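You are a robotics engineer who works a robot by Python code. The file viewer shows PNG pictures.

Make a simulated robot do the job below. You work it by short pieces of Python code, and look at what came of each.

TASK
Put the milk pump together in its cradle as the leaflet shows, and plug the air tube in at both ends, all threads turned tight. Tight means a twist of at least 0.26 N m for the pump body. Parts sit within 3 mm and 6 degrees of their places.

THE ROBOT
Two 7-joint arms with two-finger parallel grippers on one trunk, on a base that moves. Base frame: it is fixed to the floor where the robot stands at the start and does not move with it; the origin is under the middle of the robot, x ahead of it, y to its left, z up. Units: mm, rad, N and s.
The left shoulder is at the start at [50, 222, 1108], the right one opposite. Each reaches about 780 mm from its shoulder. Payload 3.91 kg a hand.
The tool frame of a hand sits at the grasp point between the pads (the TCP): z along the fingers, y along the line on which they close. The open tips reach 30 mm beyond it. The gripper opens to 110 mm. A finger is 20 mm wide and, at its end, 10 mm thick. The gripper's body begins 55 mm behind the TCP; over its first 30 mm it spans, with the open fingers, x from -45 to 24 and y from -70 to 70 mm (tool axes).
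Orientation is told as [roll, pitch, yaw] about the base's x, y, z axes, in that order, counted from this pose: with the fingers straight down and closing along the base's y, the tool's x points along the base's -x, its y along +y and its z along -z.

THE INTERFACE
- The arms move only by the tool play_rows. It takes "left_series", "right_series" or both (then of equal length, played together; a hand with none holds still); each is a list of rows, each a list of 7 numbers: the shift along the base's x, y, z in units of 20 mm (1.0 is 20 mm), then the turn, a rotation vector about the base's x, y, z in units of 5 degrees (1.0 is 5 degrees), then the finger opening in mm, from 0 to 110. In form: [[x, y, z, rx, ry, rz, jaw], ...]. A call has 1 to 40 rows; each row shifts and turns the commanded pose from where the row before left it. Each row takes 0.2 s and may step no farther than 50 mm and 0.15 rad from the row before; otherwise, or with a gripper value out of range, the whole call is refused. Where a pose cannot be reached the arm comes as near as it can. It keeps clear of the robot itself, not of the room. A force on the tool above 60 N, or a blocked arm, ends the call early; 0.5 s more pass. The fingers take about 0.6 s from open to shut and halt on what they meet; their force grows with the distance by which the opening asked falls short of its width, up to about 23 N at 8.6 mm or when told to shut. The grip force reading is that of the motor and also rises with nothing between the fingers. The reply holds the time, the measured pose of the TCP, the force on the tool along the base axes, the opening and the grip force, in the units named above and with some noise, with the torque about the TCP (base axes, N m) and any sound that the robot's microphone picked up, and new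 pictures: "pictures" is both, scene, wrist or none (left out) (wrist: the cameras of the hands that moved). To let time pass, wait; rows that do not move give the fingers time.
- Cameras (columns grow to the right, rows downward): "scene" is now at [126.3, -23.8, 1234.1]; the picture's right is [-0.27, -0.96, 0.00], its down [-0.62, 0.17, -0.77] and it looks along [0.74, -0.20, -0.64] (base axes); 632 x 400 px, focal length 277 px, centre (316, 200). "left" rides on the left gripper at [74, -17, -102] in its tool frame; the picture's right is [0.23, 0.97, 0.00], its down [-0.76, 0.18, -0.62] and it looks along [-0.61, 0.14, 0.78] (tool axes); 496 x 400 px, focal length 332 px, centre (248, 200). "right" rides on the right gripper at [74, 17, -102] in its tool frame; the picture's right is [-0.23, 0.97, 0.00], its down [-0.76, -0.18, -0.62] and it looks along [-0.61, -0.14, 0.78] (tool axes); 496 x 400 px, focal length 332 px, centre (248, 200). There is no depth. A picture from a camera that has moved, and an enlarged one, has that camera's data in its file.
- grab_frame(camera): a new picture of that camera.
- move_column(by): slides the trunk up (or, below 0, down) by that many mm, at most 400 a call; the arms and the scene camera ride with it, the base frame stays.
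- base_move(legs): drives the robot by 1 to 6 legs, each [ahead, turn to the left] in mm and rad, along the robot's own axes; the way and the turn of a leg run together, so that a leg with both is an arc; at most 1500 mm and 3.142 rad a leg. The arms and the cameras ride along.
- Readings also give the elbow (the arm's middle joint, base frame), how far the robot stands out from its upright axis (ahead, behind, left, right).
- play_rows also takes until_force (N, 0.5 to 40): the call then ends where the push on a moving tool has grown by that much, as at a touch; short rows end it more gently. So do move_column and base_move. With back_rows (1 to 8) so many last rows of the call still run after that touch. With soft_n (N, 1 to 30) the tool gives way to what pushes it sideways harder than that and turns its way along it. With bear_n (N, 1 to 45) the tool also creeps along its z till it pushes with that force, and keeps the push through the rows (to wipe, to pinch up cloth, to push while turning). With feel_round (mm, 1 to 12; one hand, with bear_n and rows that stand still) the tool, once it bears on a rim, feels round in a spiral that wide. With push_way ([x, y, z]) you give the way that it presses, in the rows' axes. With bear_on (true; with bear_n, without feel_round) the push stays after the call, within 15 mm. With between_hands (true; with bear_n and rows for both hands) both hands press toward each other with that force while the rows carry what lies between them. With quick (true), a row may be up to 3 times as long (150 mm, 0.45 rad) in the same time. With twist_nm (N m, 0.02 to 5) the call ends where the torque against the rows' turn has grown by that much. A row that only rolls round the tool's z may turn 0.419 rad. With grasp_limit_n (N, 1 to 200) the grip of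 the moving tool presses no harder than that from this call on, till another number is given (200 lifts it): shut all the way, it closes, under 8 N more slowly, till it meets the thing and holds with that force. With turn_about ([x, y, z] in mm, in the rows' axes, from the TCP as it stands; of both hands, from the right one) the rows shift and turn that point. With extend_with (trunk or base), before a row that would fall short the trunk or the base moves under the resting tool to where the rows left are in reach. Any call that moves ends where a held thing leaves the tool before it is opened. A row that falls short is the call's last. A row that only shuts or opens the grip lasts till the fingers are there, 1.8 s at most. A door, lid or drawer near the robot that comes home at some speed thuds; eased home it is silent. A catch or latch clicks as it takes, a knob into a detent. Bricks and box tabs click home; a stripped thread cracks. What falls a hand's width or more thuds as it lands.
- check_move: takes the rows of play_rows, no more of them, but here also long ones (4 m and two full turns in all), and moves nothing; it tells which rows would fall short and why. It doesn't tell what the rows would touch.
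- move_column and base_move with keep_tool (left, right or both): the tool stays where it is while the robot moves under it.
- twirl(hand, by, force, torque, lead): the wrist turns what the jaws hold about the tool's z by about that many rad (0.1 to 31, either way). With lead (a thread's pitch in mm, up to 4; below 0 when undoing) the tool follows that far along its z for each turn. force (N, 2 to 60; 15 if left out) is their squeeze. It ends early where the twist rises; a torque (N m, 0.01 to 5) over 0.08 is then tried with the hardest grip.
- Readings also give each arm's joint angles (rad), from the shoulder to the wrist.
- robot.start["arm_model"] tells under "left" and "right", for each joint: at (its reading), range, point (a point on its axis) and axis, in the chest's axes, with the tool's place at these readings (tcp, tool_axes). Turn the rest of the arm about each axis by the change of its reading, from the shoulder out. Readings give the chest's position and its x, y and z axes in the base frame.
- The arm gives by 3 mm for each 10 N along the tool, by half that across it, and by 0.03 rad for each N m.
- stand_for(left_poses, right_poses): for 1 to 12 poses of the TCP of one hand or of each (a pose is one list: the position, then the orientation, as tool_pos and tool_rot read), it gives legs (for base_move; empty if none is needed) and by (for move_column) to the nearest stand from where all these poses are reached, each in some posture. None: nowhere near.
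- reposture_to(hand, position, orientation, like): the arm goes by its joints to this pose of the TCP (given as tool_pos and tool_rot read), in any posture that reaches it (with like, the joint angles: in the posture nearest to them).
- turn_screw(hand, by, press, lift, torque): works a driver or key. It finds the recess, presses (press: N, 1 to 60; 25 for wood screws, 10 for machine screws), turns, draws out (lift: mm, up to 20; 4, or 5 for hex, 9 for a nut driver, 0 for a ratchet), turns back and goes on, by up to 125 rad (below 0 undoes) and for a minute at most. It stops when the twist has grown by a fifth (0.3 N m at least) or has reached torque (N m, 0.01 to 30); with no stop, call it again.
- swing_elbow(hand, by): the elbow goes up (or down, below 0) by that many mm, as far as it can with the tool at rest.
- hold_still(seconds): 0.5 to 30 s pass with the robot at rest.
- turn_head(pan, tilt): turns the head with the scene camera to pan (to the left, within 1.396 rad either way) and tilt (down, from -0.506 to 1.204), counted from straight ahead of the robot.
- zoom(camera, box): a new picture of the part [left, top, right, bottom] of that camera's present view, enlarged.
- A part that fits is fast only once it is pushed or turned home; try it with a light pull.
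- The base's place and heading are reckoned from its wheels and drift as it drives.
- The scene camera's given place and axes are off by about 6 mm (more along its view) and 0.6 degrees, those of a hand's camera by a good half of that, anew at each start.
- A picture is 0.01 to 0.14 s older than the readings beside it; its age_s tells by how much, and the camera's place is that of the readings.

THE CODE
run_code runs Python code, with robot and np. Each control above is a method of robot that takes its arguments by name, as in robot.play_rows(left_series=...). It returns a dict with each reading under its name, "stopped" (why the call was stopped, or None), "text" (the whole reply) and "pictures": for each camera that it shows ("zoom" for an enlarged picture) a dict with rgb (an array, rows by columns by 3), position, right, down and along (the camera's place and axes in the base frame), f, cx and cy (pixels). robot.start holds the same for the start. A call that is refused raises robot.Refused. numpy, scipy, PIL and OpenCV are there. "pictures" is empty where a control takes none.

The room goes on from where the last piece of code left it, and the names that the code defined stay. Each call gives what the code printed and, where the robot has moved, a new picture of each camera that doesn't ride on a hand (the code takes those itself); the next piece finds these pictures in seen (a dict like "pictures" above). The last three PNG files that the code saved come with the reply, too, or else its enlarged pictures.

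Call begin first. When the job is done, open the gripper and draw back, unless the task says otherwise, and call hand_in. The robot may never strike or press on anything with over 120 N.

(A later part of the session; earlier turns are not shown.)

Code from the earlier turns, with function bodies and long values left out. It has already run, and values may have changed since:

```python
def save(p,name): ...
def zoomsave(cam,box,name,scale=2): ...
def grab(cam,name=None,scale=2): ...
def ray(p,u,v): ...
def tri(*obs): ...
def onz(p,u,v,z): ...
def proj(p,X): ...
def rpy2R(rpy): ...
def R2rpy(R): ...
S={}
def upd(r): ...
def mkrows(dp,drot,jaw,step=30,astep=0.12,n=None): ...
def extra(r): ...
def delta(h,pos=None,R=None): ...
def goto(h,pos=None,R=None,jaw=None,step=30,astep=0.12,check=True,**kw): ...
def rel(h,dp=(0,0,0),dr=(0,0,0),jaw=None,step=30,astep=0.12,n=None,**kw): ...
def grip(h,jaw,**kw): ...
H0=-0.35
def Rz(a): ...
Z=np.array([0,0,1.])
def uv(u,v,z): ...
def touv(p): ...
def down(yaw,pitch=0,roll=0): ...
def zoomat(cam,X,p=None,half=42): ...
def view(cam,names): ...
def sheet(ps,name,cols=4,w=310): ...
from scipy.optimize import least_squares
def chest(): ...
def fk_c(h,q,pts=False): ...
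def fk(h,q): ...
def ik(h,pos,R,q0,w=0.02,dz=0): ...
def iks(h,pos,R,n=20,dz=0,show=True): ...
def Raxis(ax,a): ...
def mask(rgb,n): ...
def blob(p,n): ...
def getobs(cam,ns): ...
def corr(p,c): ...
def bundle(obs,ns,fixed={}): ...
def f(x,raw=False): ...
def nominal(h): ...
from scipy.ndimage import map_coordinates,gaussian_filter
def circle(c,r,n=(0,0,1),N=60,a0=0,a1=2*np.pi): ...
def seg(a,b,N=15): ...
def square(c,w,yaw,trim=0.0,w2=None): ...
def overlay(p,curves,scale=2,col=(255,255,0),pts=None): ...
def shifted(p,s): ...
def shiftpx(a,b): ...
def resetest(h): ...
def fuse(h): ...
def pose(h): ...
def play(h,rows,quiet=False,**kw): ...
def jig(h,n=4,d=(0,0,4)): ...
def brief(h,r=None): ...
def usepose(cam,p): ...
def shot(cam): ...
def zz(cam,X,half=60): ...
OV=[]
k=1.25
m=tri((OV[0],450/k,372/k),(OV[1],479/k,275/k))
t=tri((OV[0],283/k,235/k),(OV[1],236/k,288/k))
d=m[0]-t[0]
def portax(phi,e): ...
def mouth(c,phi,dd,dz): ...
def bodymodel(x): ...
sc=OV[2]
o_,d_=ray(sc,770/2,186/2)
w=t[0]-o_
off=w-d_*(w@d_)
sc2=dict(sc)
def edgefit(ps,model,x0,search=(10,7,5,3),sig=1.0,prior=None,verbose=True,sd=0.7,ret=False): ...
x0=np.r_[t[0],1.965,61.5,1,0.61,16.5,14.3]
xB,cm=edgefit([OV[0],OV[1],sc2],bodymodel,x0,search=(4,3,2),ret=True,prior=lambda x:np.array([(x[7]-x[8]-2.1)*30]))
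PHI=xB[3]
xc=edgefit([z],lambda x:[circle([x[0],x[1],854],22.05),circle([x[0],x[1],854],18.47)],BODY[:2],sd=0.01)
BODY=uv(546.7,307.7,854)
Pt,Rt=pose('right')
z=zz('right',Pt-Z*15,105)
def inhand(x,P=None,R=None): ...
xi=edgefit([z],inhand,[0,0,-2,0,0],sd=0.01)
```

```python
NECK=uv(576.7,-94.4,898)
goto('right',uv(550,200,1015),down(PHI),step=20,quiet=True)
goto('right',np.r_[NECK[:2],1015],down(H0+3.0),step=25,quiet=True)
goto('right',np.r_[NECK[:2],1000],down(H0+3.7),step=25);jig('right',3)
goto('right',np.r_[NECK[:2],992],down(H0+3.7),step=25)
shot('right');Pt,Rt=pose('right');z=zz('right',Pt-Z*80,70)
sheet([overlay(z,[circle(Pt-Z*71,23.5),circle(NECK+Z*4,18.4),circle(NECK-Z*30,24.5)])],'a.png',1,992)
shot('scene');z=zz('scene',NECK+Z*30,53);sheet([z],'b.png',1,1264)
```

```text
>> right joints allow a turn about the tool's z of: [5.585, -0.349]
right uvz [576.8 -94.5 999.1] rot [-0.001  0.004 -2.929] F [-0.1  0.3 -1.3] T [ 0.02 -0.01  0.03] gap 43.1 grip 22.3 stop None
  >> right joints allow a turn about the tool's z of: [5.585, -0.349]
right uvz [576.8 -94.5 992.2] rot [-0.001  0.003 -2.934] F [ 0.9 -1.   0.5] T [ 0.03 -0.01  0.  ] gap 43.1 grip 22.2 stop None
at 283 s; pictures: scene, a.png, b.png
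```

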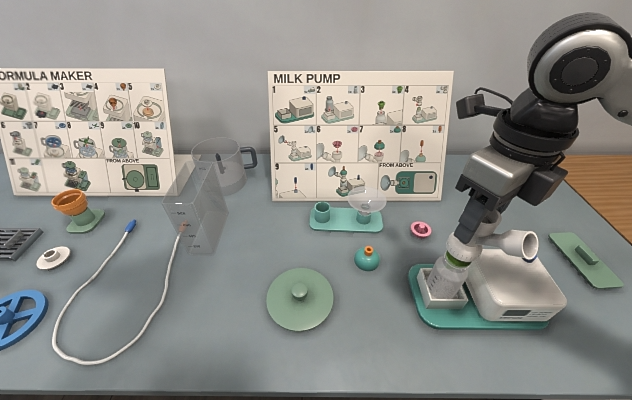

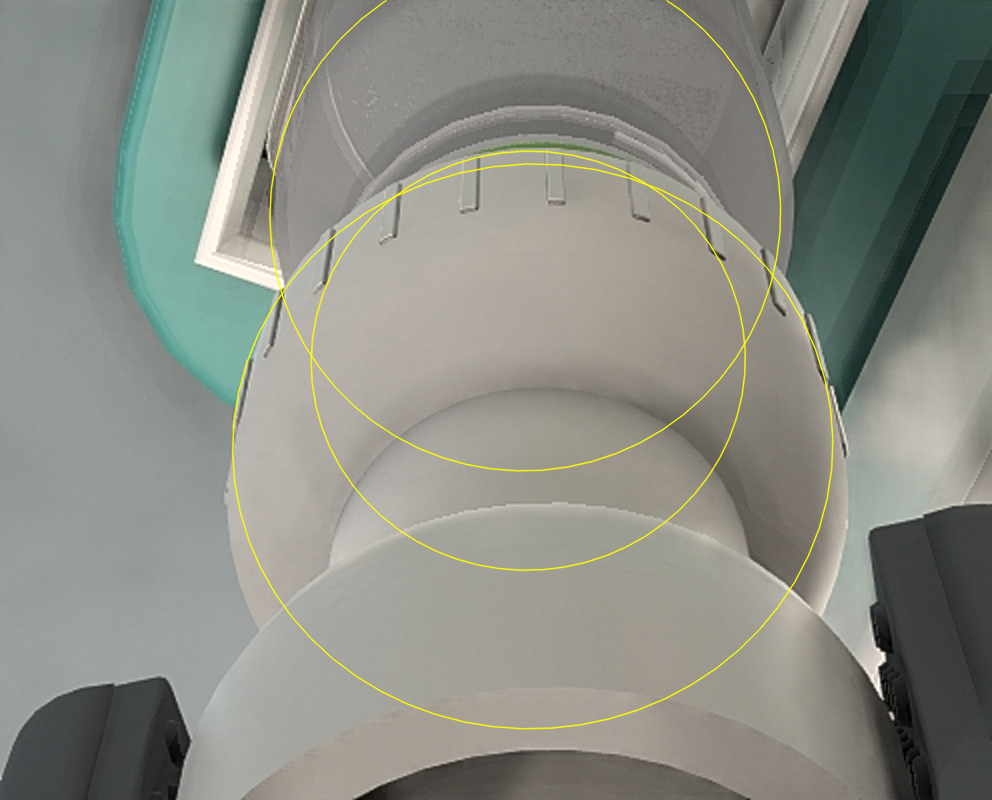

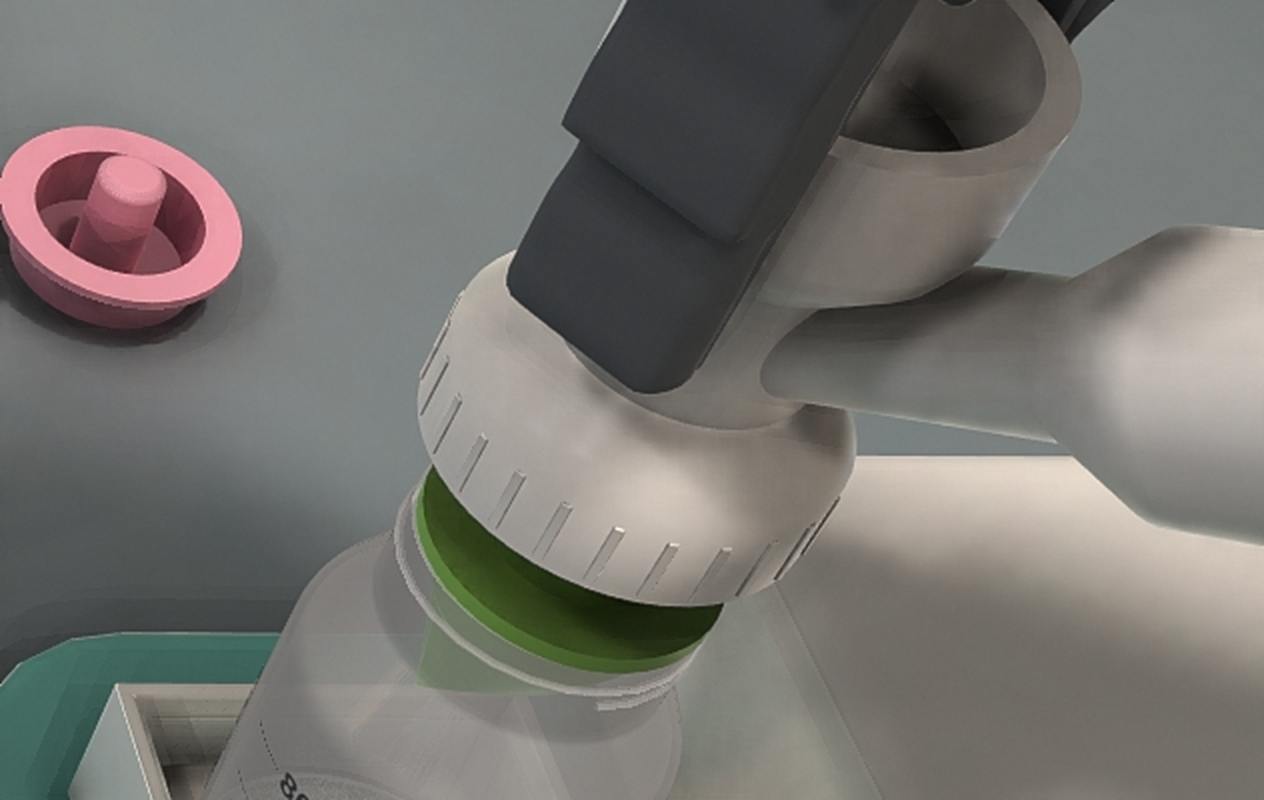

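```python
r=rel('right',(0,0,-40),step=2,until_force=4)
shot('scene');z=zz('scene',NECK+Z*30,53);sheet([z],'b.png',1,1264)
shot('right');brief('right');Pt,Rt=pose('right');z=zz('right',Pt-Z*80,70)
sheet([overlay(z,[circle(Pt-Z*71,23.5),circle(NECK-Z*30,24.5)])],'a.png',1,992)
```

```text
>> right joints allow a turn about the tool's z of: [5.585, -0.349] | stopped in row 15 (right hand): the force on the tool changed by as much as was asked; the commanded pose now lies on the row's line, as far along as the tool got
right uvz [576.7 -94.  965. ] rot [ 0.001  0.001 -2.934] F [ 0.6 -1.3  1.1] T [-0.04  0.03 -0.03] gap 43.1 grip 22.6 stop stopped in row 15 (right hand): the force on the tool changed by as much as was asked; the commanded pose now lies on the row's line, as far along as the tool got
right uvz [576.7 -94.  965. ] rot [ 0.001  0.001 -2.934] F [ 0.2 -0.8  1. ] T [-0.07  0.02  0.01] gap 43.1 grip 22.2 stop None
at 288 s; pictures: scene, b.png, a.png
```

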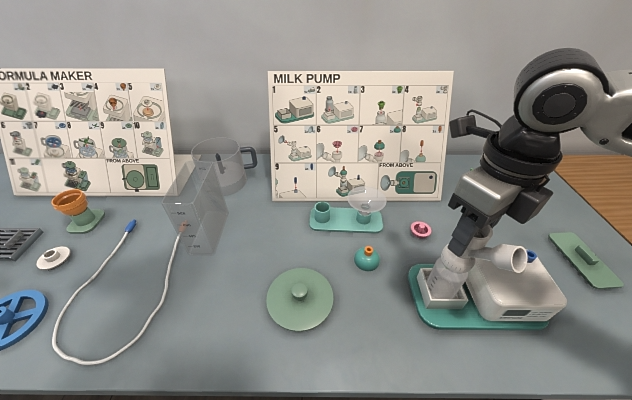

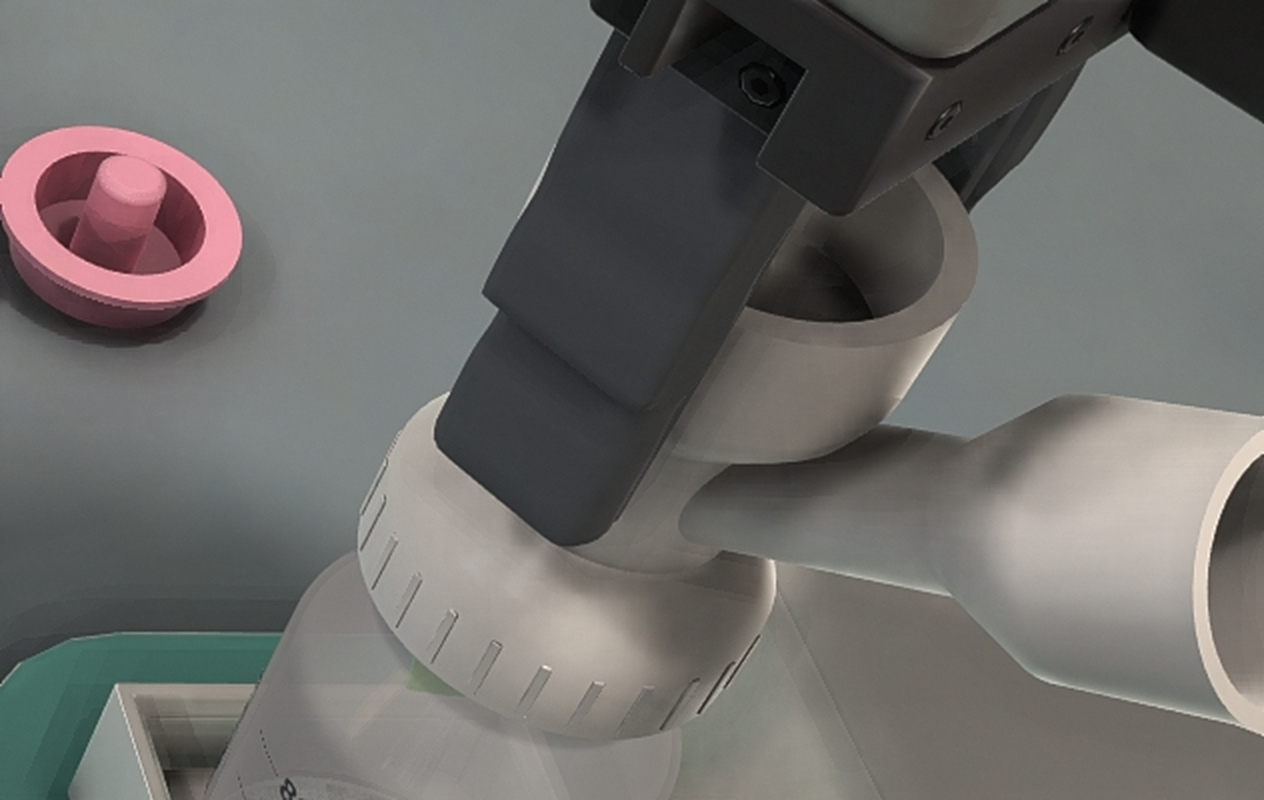

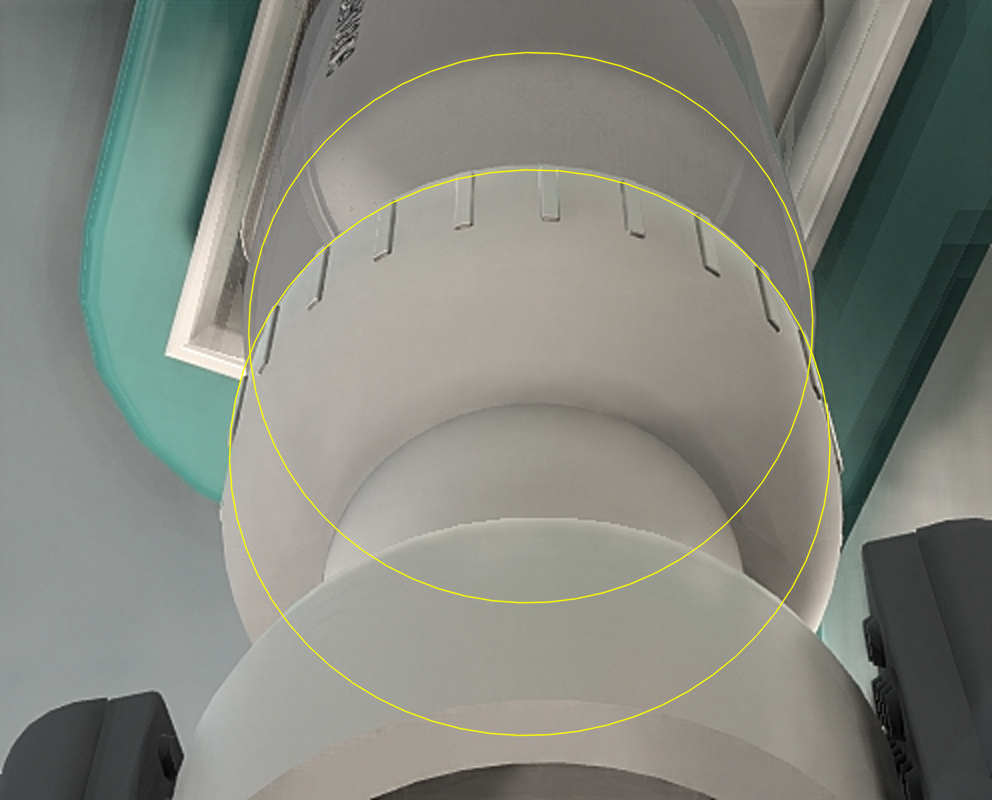

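```python
def relyaw(h='right'):
    R=pose(h)[1];return np.arctan2(-R[1,0],-R[0,0])-H0
LOG=[]
def turn(a,n,h='right',**kw):
    r=play(h,[[0,0,0,0,0,float(np.degrees(a)/5/n),0]]*n,quiet=True,**kw)
    print('yaw %.3f'%relyaw(h),'uvz',touv(np.array(S[h+'_tool_pos'])).round(1),'F',S[h+'_contact_force'],'T',S[h+'_wrist_torque'],'gap',S[h+'_finger_gap'],'q7',S[h+'_joint angles'][6],r['stopped'])
    return r
for i in range(5):
    r=turn(-0.4,5,bear_n=5,twist_nm=0.15)
    if r['stopped']: break
shot('scene');z=zz('scene',NECK+Z*10,70);sheet([z],'b.png',1,1264)
```

```text
yaw 3.309 uvz [576.5 -94.  964.7] F [-0.5, -1.6, 3.8] T [0.04, 0.03, 0.01] gap 43.1 q7 -2.232 None
yaw 2.909 uvz [576.6 -93.7 964.5] F [0.8, -0.7, 5.5] T [-0.07, 0.08, 0.04] gap 43.1 q7 -1.831 None
yaw 2.508 uvz [576.  -95.4 965.2] F [-0.5, 0.1, 4.6] T [0.0, -0.01, 0.04] gap 43.1 q7 -1.433 None
yaw 2.104 uvz [576.4 -95.4 965.1] F [0.4, -0.3, 4.0] T [-0.06, -0.07, 0.06] gap 43.1 q7 -1.03 None
yaw 1.708 uvz [577.7 -93.4 965.8] F [0.2, -1.1, 4.7] T [-0.25, -0.08, 0.05] gap 43.1 q7 -0.635 None
at 296 s; pictures: scene, b.png
```

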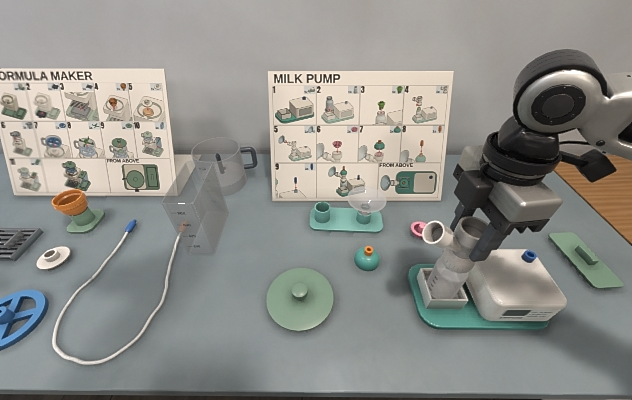

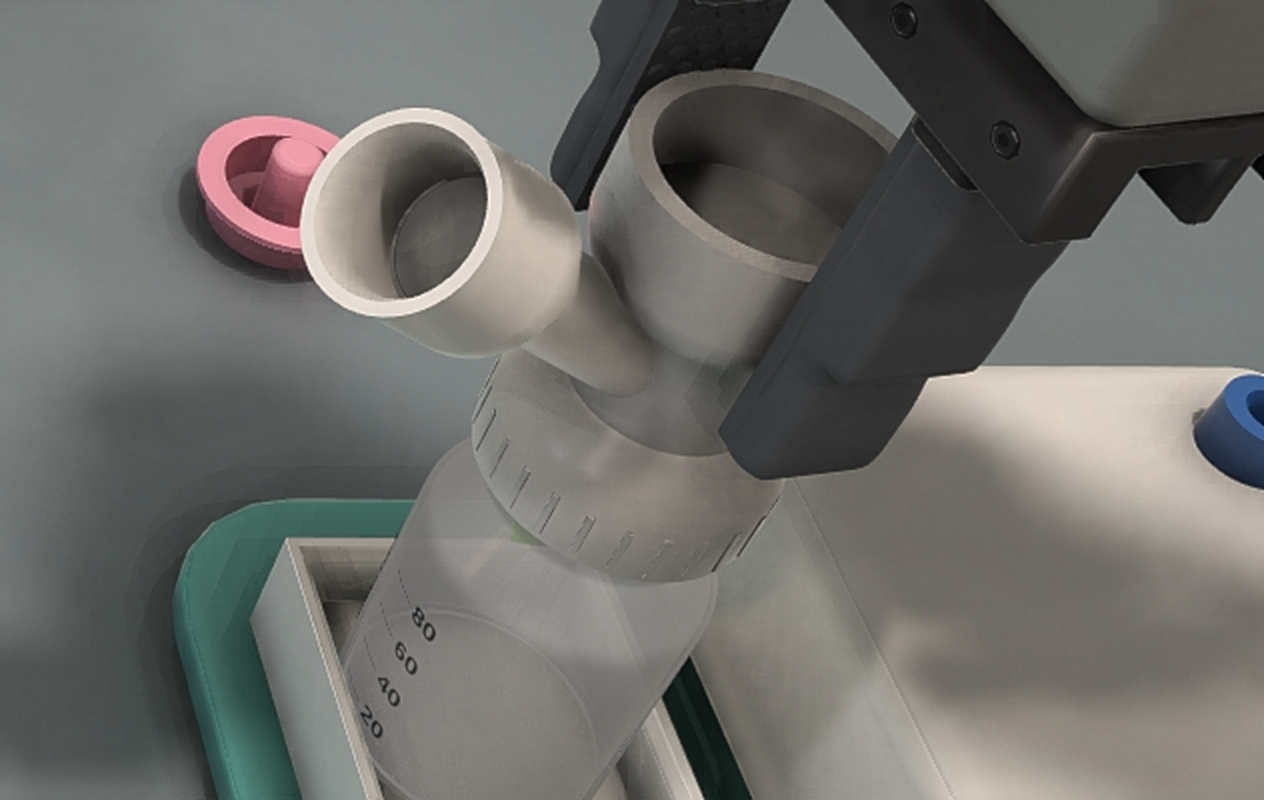

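```python
u0,v0=proj(grab('scene'),NECK);BOX=[int(u0-53),int(v0-40),int(u0+53),int(v0+27)]
fr=[robot.zoom(camera='scene',box=BOX)['pictures']['zoom']]
for i in range(8):
    r=turn(-0.4,5,bear_n=5,twist_nm=0.15)
    fr.append(robot.zoom(camera='scene',box=BOX)['pictures']['zoom'])
    if r['stopped']: break
sheet(fr,'a.png',3,420)
```

```text
yaw 1.309 uvz [577.9 -93.4 965.5] F [-0.6, -1.4, 4.9] T [-0.17, -0.07, 0.03] gap 43.1 q7 -0.236 None
yaw 0.906 uvz [577.9 -93.3 965.3] F [-0.9, -2.4, 5.1] T [-0.29, -0.01, 0.06] gap 43.1 q7 0.168 None
yaw 0.505 uvz [577.4 -94.2 964.7] F [0.0, -1.5, 5.0] T [-0.28, -0.02, 0.07] gap 43.1 q7 0.569 None
yaw 0.109 uvz [576.6 -93.9 963.6] F [-0.8, -2.4, 4.7] T [-0.24, 0.1, 0.05] gap 43.1 q7 0.974 None
yaw -0.292 uvz [577.1 -94.1 963.4] F [-1.4, -2.4, 5.2] T [-0.2, 0.17, 0.06] gap 43.1 q7 1.37 None
yaw -0.695 uvz [576.8 -94.3 963.2] F [-0.7, -2.1, 3.2] T [-0.18, 0.16, 0.03] gap 43.1 q7 1.772 None
yaw -1.091 uvz [576.7 -95.5 963.4] F [-1.2, -1.9, 5.3] T [-0.22, 0.14, 0.02] gap 43.1 q7 2.162 None
yaw -1.489 uvz [576.5 -95.  963.3] F [-0.2, -2.2, 5.3] T [-0.2, 0.12, 0.05] gap 43.1 q7 2.562 None
at 307 s; pictures: scene, a.png
```

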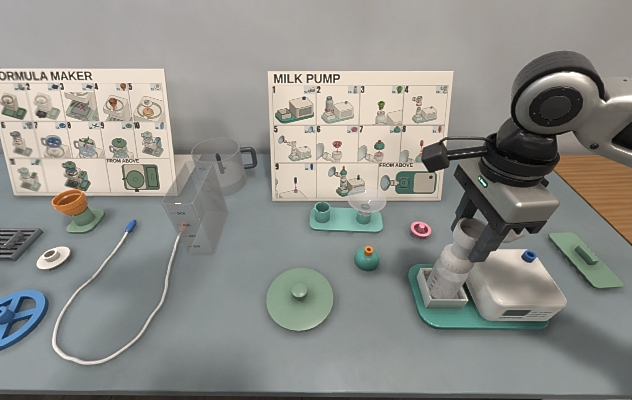

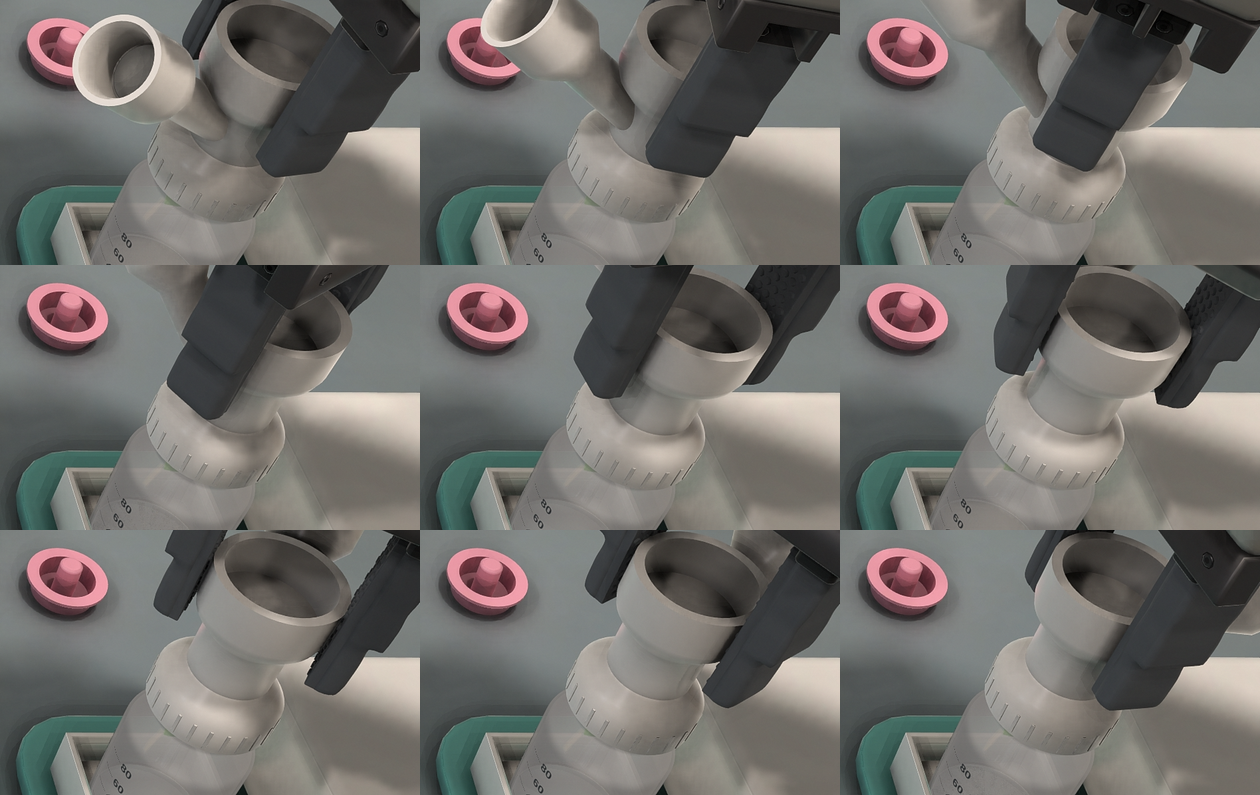

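```python
rel('right',(0,0,1.2),quiet=True)
grip('right',66)
P0,R_=pose('right');y0=relyaw()
rel('right',(0,0,62),step=12,quiet=True);jig('right',2)
shot('right');z1=zz('right',np.r_[NECK[:2],964],90)
rel('right',dr=(0,0,np.pi),astep=0.14,quiet=True);jig('right',2)
shot('right');z2=zz('right',np.r_[NECK[:2],964],110)
cup=lambda x:[circle(x[:3],22.05),circle(x[:3],18.47)]
xc,cm=edgefit([z1,z2],cup,np.r_[NECK[:2],965],ret=True);print(touv(xc))
sheet([overlay(p,bodymodel(np.r_[xc,H0+y0,xB[4:]])) for p in cm],'a.png',2,620);brief('right')
```

```text
>> right joints allow a turn about the tool's z of: [0.349, -5.585]
right uvz [576.6 -94.2 963.9] rot [-0.003 -0.005 -1.844] F [ 1.1 -1.3  0. ] T [0.   0.   0.02] gap 66.4 grip 0.1 stop None
fit [ 508.849 -286.908  965.81 ] median res px 0.24 n 239 shifts [-0.6 -0.3 -0.6  0. ]
[576.379 -95.03  965.81 ]
right uvz [ 576.   -94.  1024.9] rot [ 0.002 -0.004  1.298] F [-0.1  1.   0.1] T [0.02 0.   0.01] gap 66.4 grip 0.1 stop None
at 320 s; pictures: scene, a.png
```

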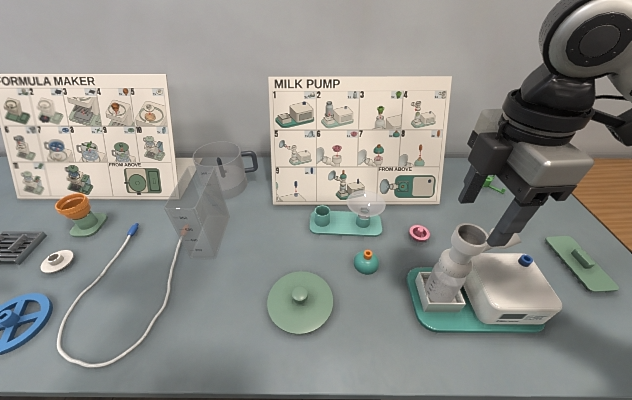

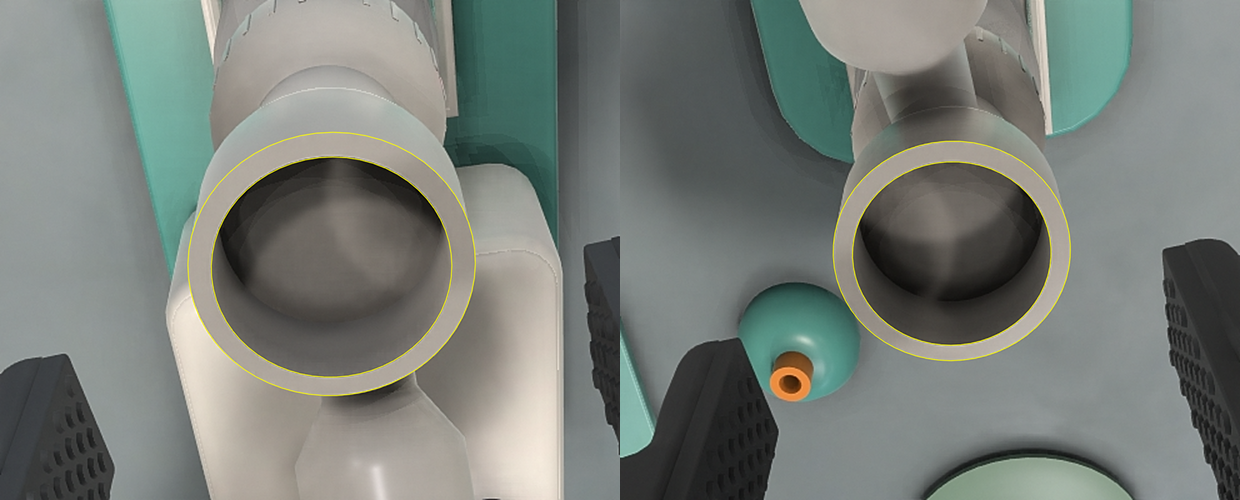

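```python
AX=uv(576.4,-95.0,0)
goto('right',AX+Z*1000,down(H0+y0+np.pi),step=12,quiet=True)
r=goto('right',AX+Z*964,down(H0+y0+np.pi),step=5,until_force=3)
assert not r['stopped']
grip('right',0,grasp_limit_n=8);grip('right',0,grasp_limit_n=200)
for i in range(7):
    r=turn(-0.4,5,bear_n=5,twist_nm=0.12)
    if r['stopped']: break
shot('scene');z=zz('scene',NECK+Z*10,70);sheet([z],'b.png',1,1264)
```

```text
>> right joints allow a turn about the tool's z of: [3.491, -2.269]
right uvz [576.4 -95.3 964.1] rot [0.001 0.003 1.3  ] F [ 0.1  0.8 -0.1] T [-0.03 -0.04 -0.02] gap 66.4 grip 0.1 stop None
  >> right joints allow a turn about the tool's z of: [3.491, -2.269]
right uvz [576.4 -95.3 964.1] rot [0.001 0.003 1.3  ] F [ 0.5 -0.7  0.1] T [ 0.02 -0.01  0.01] gap 43.9 grip 7.0 stop None
  >> right joints allow a turn about the tool's z of: [3.491, -2.269]
right uvz [576.4 -95.3 964.1] rot [0.001 0.003 1.3  ] F [-0.4  0.1  0. ] T [-0.01 -0.01  0.04] gap 43.6 grip 22.3 stop None
yaw 1.252 uvz [576.3 -97.1 964.3] F [-1.1, 0.1, 4.1] T [0.03, 0.09, 0.04] gap 43.6 q7 -0.182 None
yaw 0.857 uvz [576.3 -97.2 964. ] F [0.4, -0.2, 4.5] T [0.02, 0.1, 0.02] gap 43.6 q7 0.213 None
yaw 0.459 uvz [575.4 -95.8 963.1] F [-0.4, -0.3, 6.0] T [-0.01, 0.06, 0.01] gap 43.6 q7 0.611 None
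yaw 0.055 uvz [575.5 -95.6 962.9] F [-0.2, -0.2, 6.0] T [-0.03, 0.06, 0.04] gap 43.6 q7 1.012 None
yaw -0.341 uvz [575.5 -95.3 962.8] F [0.3, 0.5, 4.1] T [-0.01, 0.0, 0.0] gap 43.6 q7 1.41 None
yaw -0.746 uvz [575.9 -95.1 963.8] F [-0.8, -0.5, 4.5] T [-0.01, 0.05, 0.05] gap 43.6 q7 1.812 None
yaw -1.144 uvz [576.  -95.  963.6] F [0.3, 0.4, 4.5] T [0.0, 0.07, 0.04] gap 43.6 q7 2.211 None
at 337 s; pictures: scene, b.png
```

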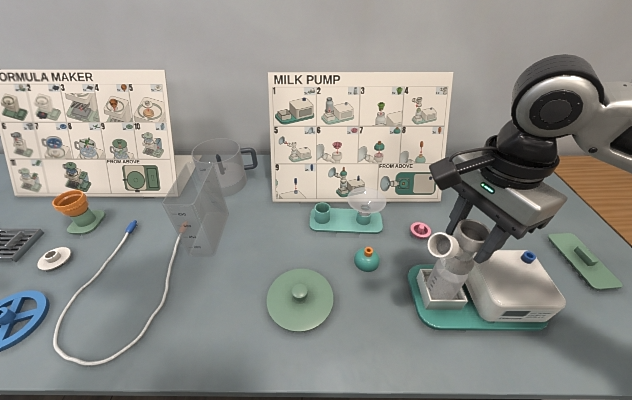

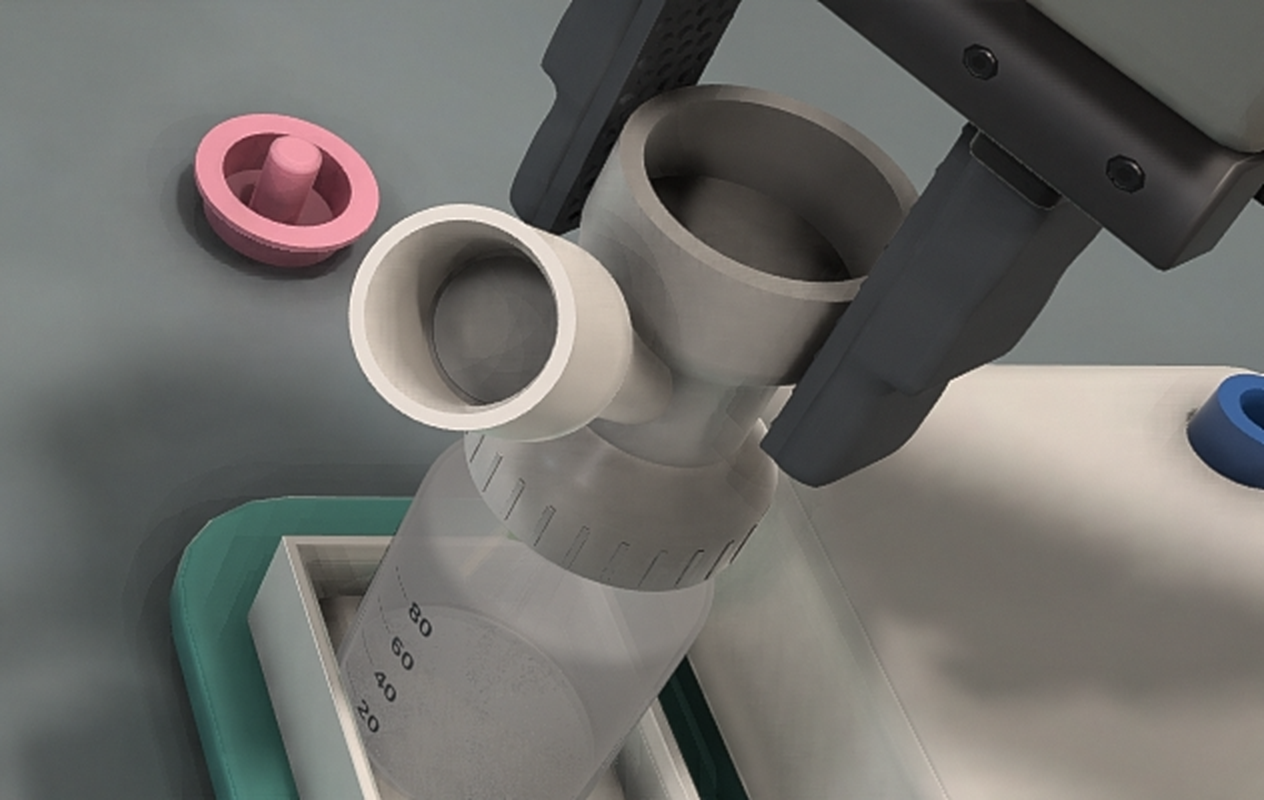

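```python
for i in range(7):
    r=turn(-0.1,4,bear_n=5,twist_nm=0.12)
    if r['stopped'] or S['right_wrist_torque'][2]>0.15: break
shot('scene');z=zz('scene',NECK+Z*10,70);sheet([z],'b.png',1,1264)
```

```text
yaw -1.242 uvz [576.  -95.  963.5] F [0.2, 0.9, 7.4] T [0.05, 0.14, 0.07] gap 43.6 q7 2.309 None
yaw -1.344 uvz [576.1 -95.  963.5] F [-0.6, -0.1, 4.1] T [0.0, 0.1, 0.04] gap 43.6 q7 2.41 None
yaw -1.442 uvz [576.2 -95.2 963.4] F [-0.7, 0.4, 6.0] T [-0.02, 0.1, 0.05] gap 43.6 q7 2.508 None
yaw -1.544 uvz [576.3 -95.  963.4] F [-0.4, -0.2, 4.4] T [0.0, 0.08, 0.01] gap 43.6 q7 2.611 None
yaw -1.640 uvz [576.3 -95.3 963.4] F [0.7, 1.2, 5.0] T [0.01, 0.07, 0.08] gap 43.6 q7 2.705 None
yaw -1.746 uvz [576.3 -95.  963.3] F [0.4, 0.9, 4.7] T [-0.02, 0.08, 0.05] gap 43.6 q7 2.813 None
yaw -1.838 uvz [577.  -95.1 962.3] F [0.8, 0.3, 3.9] T [0.03, 0.04, 0.02] gap 43.6 q7 2.904 None
at 345 s; pictures: scene, b.png
```

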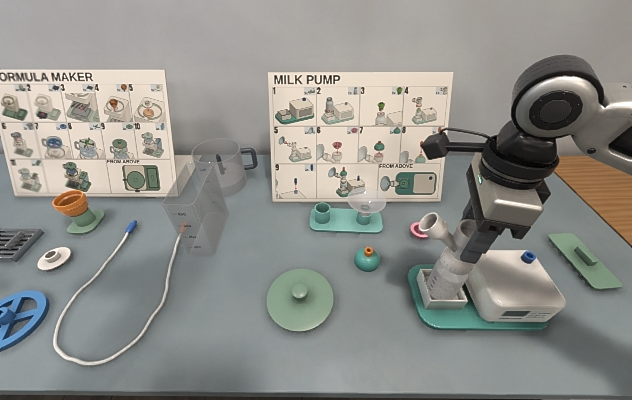

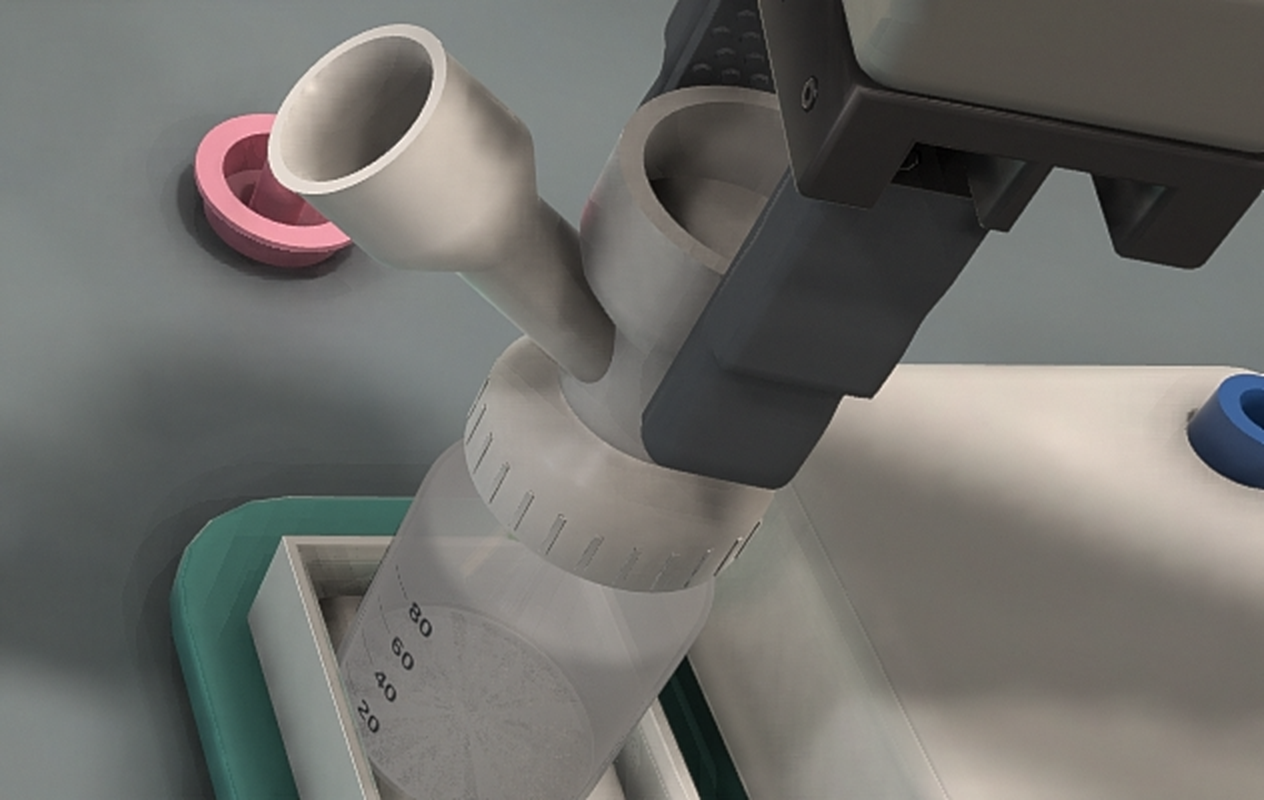

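```python
def regrip(dyaw,ztop):
    rel('right',(0,0,1.0),quiet=True);grip('right',66,quiet=True);y=relyaw()
    rel('right',(0,0,58),step=15,quiet=True)
    rel('right',dr=(0,0,dyaw),astep=0.14,quiet=True);jig('right',2)
    shot('right');z=zz('right',np.r_[AX[:2],ztop],90)
    xc=edgefit([z],cup,np.r_[AX[:2],ztop],sd=0.01);print('cup',touv(xc))
    goto('right',AX+Z*(ztop+35),down(H0+y+dyaw),step=12,quiet=True)
    r=goto('right',AX+Z*(ztop-2),down(H0+y+dyaw),step=5,until_force=3,quiet=True)
    assert not r['stopped']
    grip('right',0,grasp_limit_n=8,quiet=True);grip('right',0,grasp_limit_n=200)
AX=uv(576.5,-95.0,0)
regrip(np.pi,964.3)
for i in range(10):
    r=turn(-0.3,5,bear_n=5,twist_nm=0.12)
    if r['stopped'] or S['right_wrist_torque'][2]>0.15: break
shot('scene');z=zz('scene',NECK+Z*10,70);sheet([z],'b.png',1,1264)
```

```text
fit [ 508.902 -286.647  964.368] median res px 0.25 n 122 shifts [-0.  0.]
cup [576.339 -94.768 964.368]
  >> right joints allow a turn about the tool's z of: [3.142, -2.793]
right uvz [576.5 -94.8 962.2] rot [ 0.001 -0.002  0.954] F [-0.3 -0.2  0.5] T [-0.02  0.    0.  ] gap 43.2 grip 22.1 stop None
yaw 1.001 uvz [576.4 -93.3 961.6] F [1.2, -0.5, 4.3] T [-0.01, 0.0, 0.05] gap 43.2 q7 0.07 None
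yaw 0.704 uvz [577.6 -95.9 962.2] F [0.5, -0.2, 3.3] T [0.0, -0.04, 0.09] gap 43.2 q7 0.363 None
  >> stopped in row 4 (right hand): the torque grew by the amount asked; the commanded pose is now the measured one
yaw 0.530 uvz [577.1 -95.9 962.2] F [0.5, -0.6, 0.1] T [0.03, 0.01, 0.01] gap 43.2 q7 0.541 stopped in row 4 (right hand): the torque grew by the amount asked; the commanded pose is now the measured one
at 366 s; pictures: scene, b.png
```

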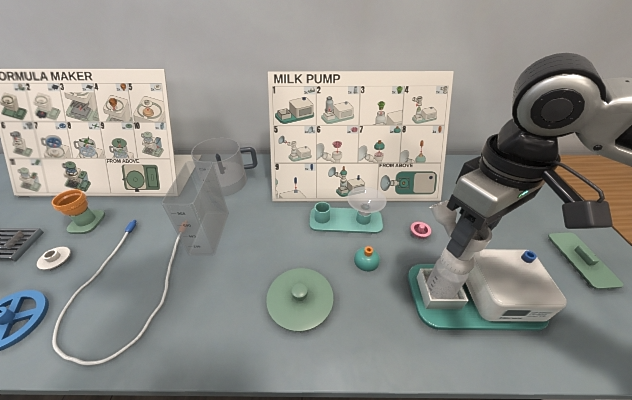

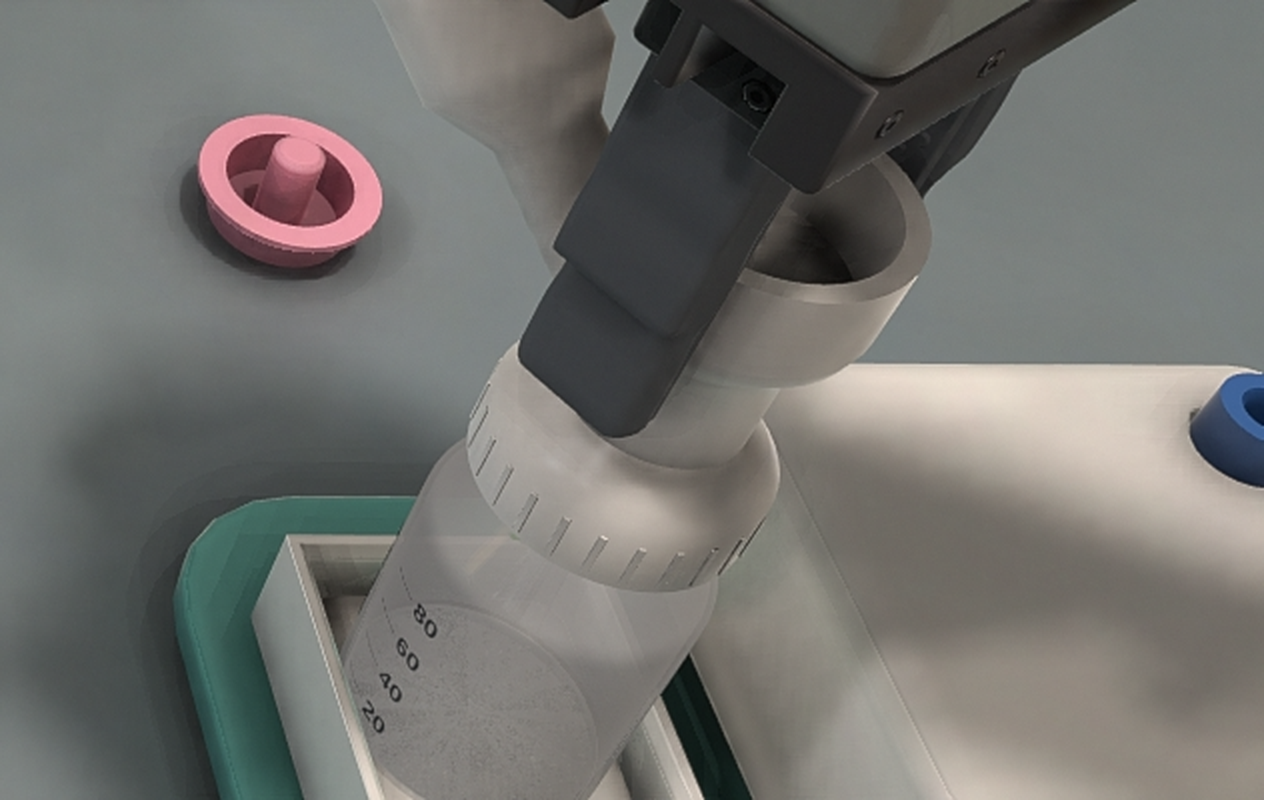

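```python
def tq(h='right',n=4):
    T=[];F=[]
    for i in range(n):
        upd(robot.hold_still(seconds=0.5));T.append(S[h+'_wrist_torque']);F.append(S[h+'_contact_force'])
    return np.mean(T,0),np.mean(F,0)
rel('right',(0,0,-1),quiet=True)
print(tq())
for i in range(14):
    play('right',[[0,0,0,0,0,float(np.degrees(-0.012)/5),0]],quiet=True)
    T,F=tq();print('yaw %.3f'%(S['right_tool_rot'][2]-H0),S['right_joint angles'][6],T,F)
    if T[2]>0.22: break
shot('scene');z=zz('scene',NECK+Z*10,70);sheet([z],'b.png',1,1264)
```

```text
(array([0.02 , 0.028, 0.01 ]), array([-0.15 , -0.175,  2.475]))
yaw 0.525 0.546 [0.013 0.033 0.028] [ 0.35  -0.625  2.875]
yaw 0.514 0.557 [ 0.01  -0.013  0.03 ] [ 0.025 -0.05   2.925]
yaw 0.505 0.565 [0.005 0.013 0.107] [ 0.775 -0.125  2.8  ]
yaw 0.490 0.579 [-0.01  0.03  0.1 ] [-0.2   -0.575  2.9  ]
yaw 0.478 0.592 [0.013 0.005 0.113] [ 0.025 -0.5    2.875]
yaw 0.470 0.6 [0.005 0.003 0.115] [-0.15  -0.375  2.65 ]
yaw 0.452 0.614 [0.003 0.015 0.12 ] [ 0.125 -0.725  2.625]
yaw 0.440 0.628 [0.    0.023 0.128] [ 0.15 -0.35  3.  ]
yaw 0.433 0.635 [0.003 0.003 0.143] [-0.05  -0.425  2.575]
yaw 0.420 0.651 [-0.043 -0.073  0.108] [ 0.275 -1.5    2.75 ]
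yaw 0.406 0.665 [0.003 0.03  0.14 ] [ 0.05 -0.1   2.6 ]
yaw 0.394 0.679 [-0.005  0.023  0.13 ] [ 0.2 -0.6  2.7]
yaw 0.379 0.693 [0.005 0.022 0.153] [ 0.375 -0.925  2.725]
yaw 0.371 0.7 [0.02  0.045 0.152] [ 0.3   -0.725  2.925]
at 403 s; pictures: scene, b.png
```

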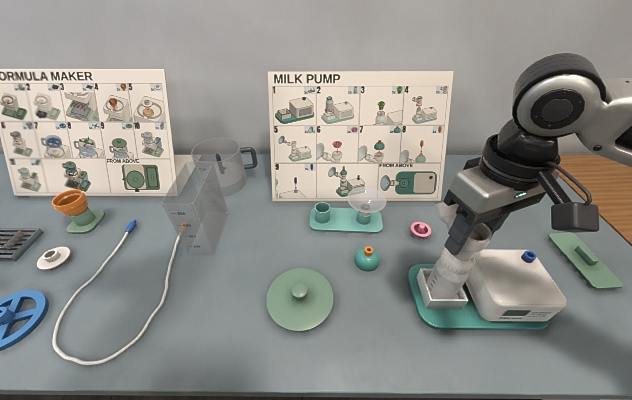

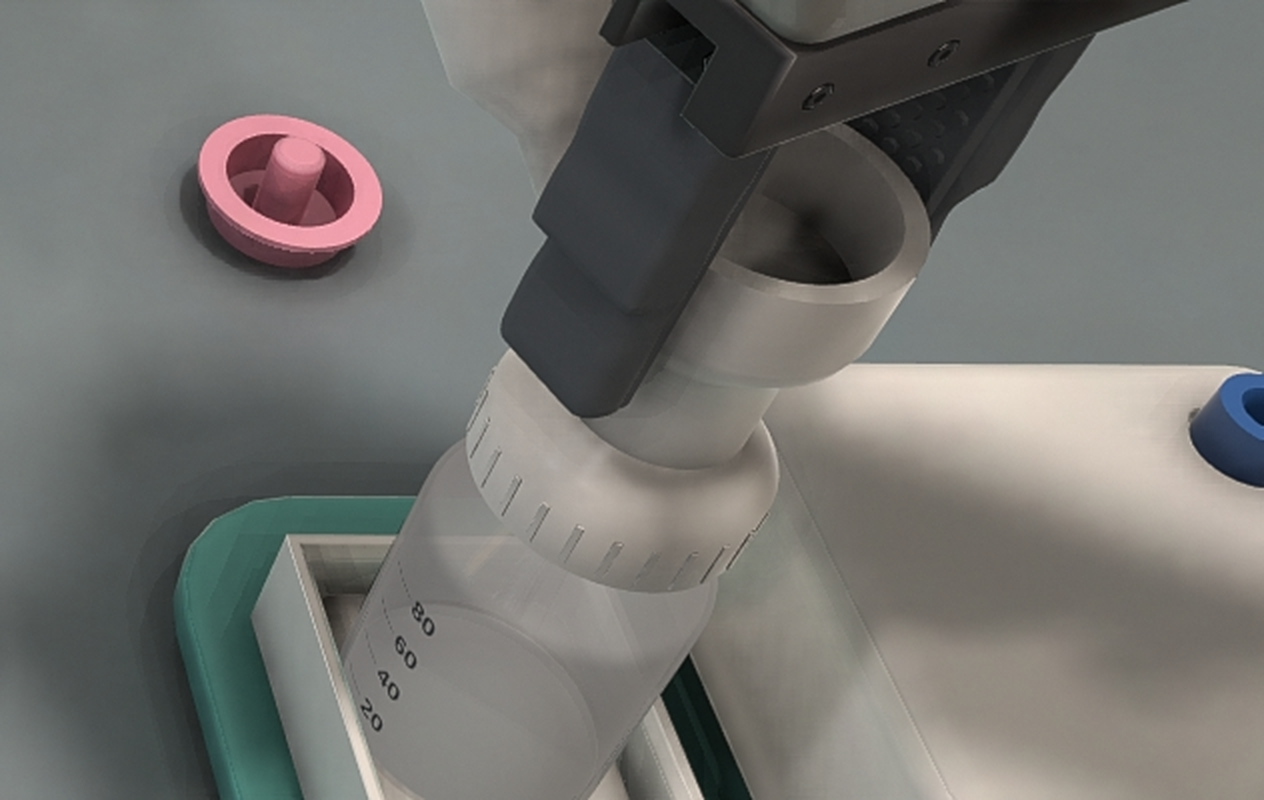

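```python
CURVE=[]
for i in range(14):
    play('right',[[0,0,0,0,0,float(np.degrees(-0.025)/5),0]]*2,quiet=True)
    T,F=tq();y=S['right_tool_rot'][2]-H0;CURVE.append((y,T[2]));print('yaw %.3f'%y,S['right_joint angles'][6],T,F)
    if T[2]>0.33: break
shot('scene');z=zz('scene',NECK+Z*10,70);sheet([z],'b.png',1,1264)
p=shot('right');sheet([p],'a.png',1,992)
```

```text
yaw 0.322 0.749 [0.005 0.022 0.193] [ 0.475 -0.525  3.   ]
yaw 0.275 0.798 [-0.01   0.01   0.195] [ 0.1  -0.85  2.45]
yaw 0.225 0.848 [-0.003  0.035  0.202] [-0.   -0.65  2.95]
yaw 0.174 0.899 [-0.028  0.015  0.242] [ 0.275 -0.825  2.225]
yaw 0.125 0.948 [-0.025  0.013  0.263] [ 0.125 -1.     2.8  ]
yaw 0.079 0.995 [-0.02   0.022  0.275] [-0.125 -1.1    2.475]
yaw 0.022 1.054 [-0.03   0.022  0.295] [ 0.4 -0.9  2.8]
yaw -0.027 1.101 [ 0.008 -0.003  0.348] [ 0.625 -0.725  2.75 ]
at 426 s; pictures: scene, b.png, a.png
```

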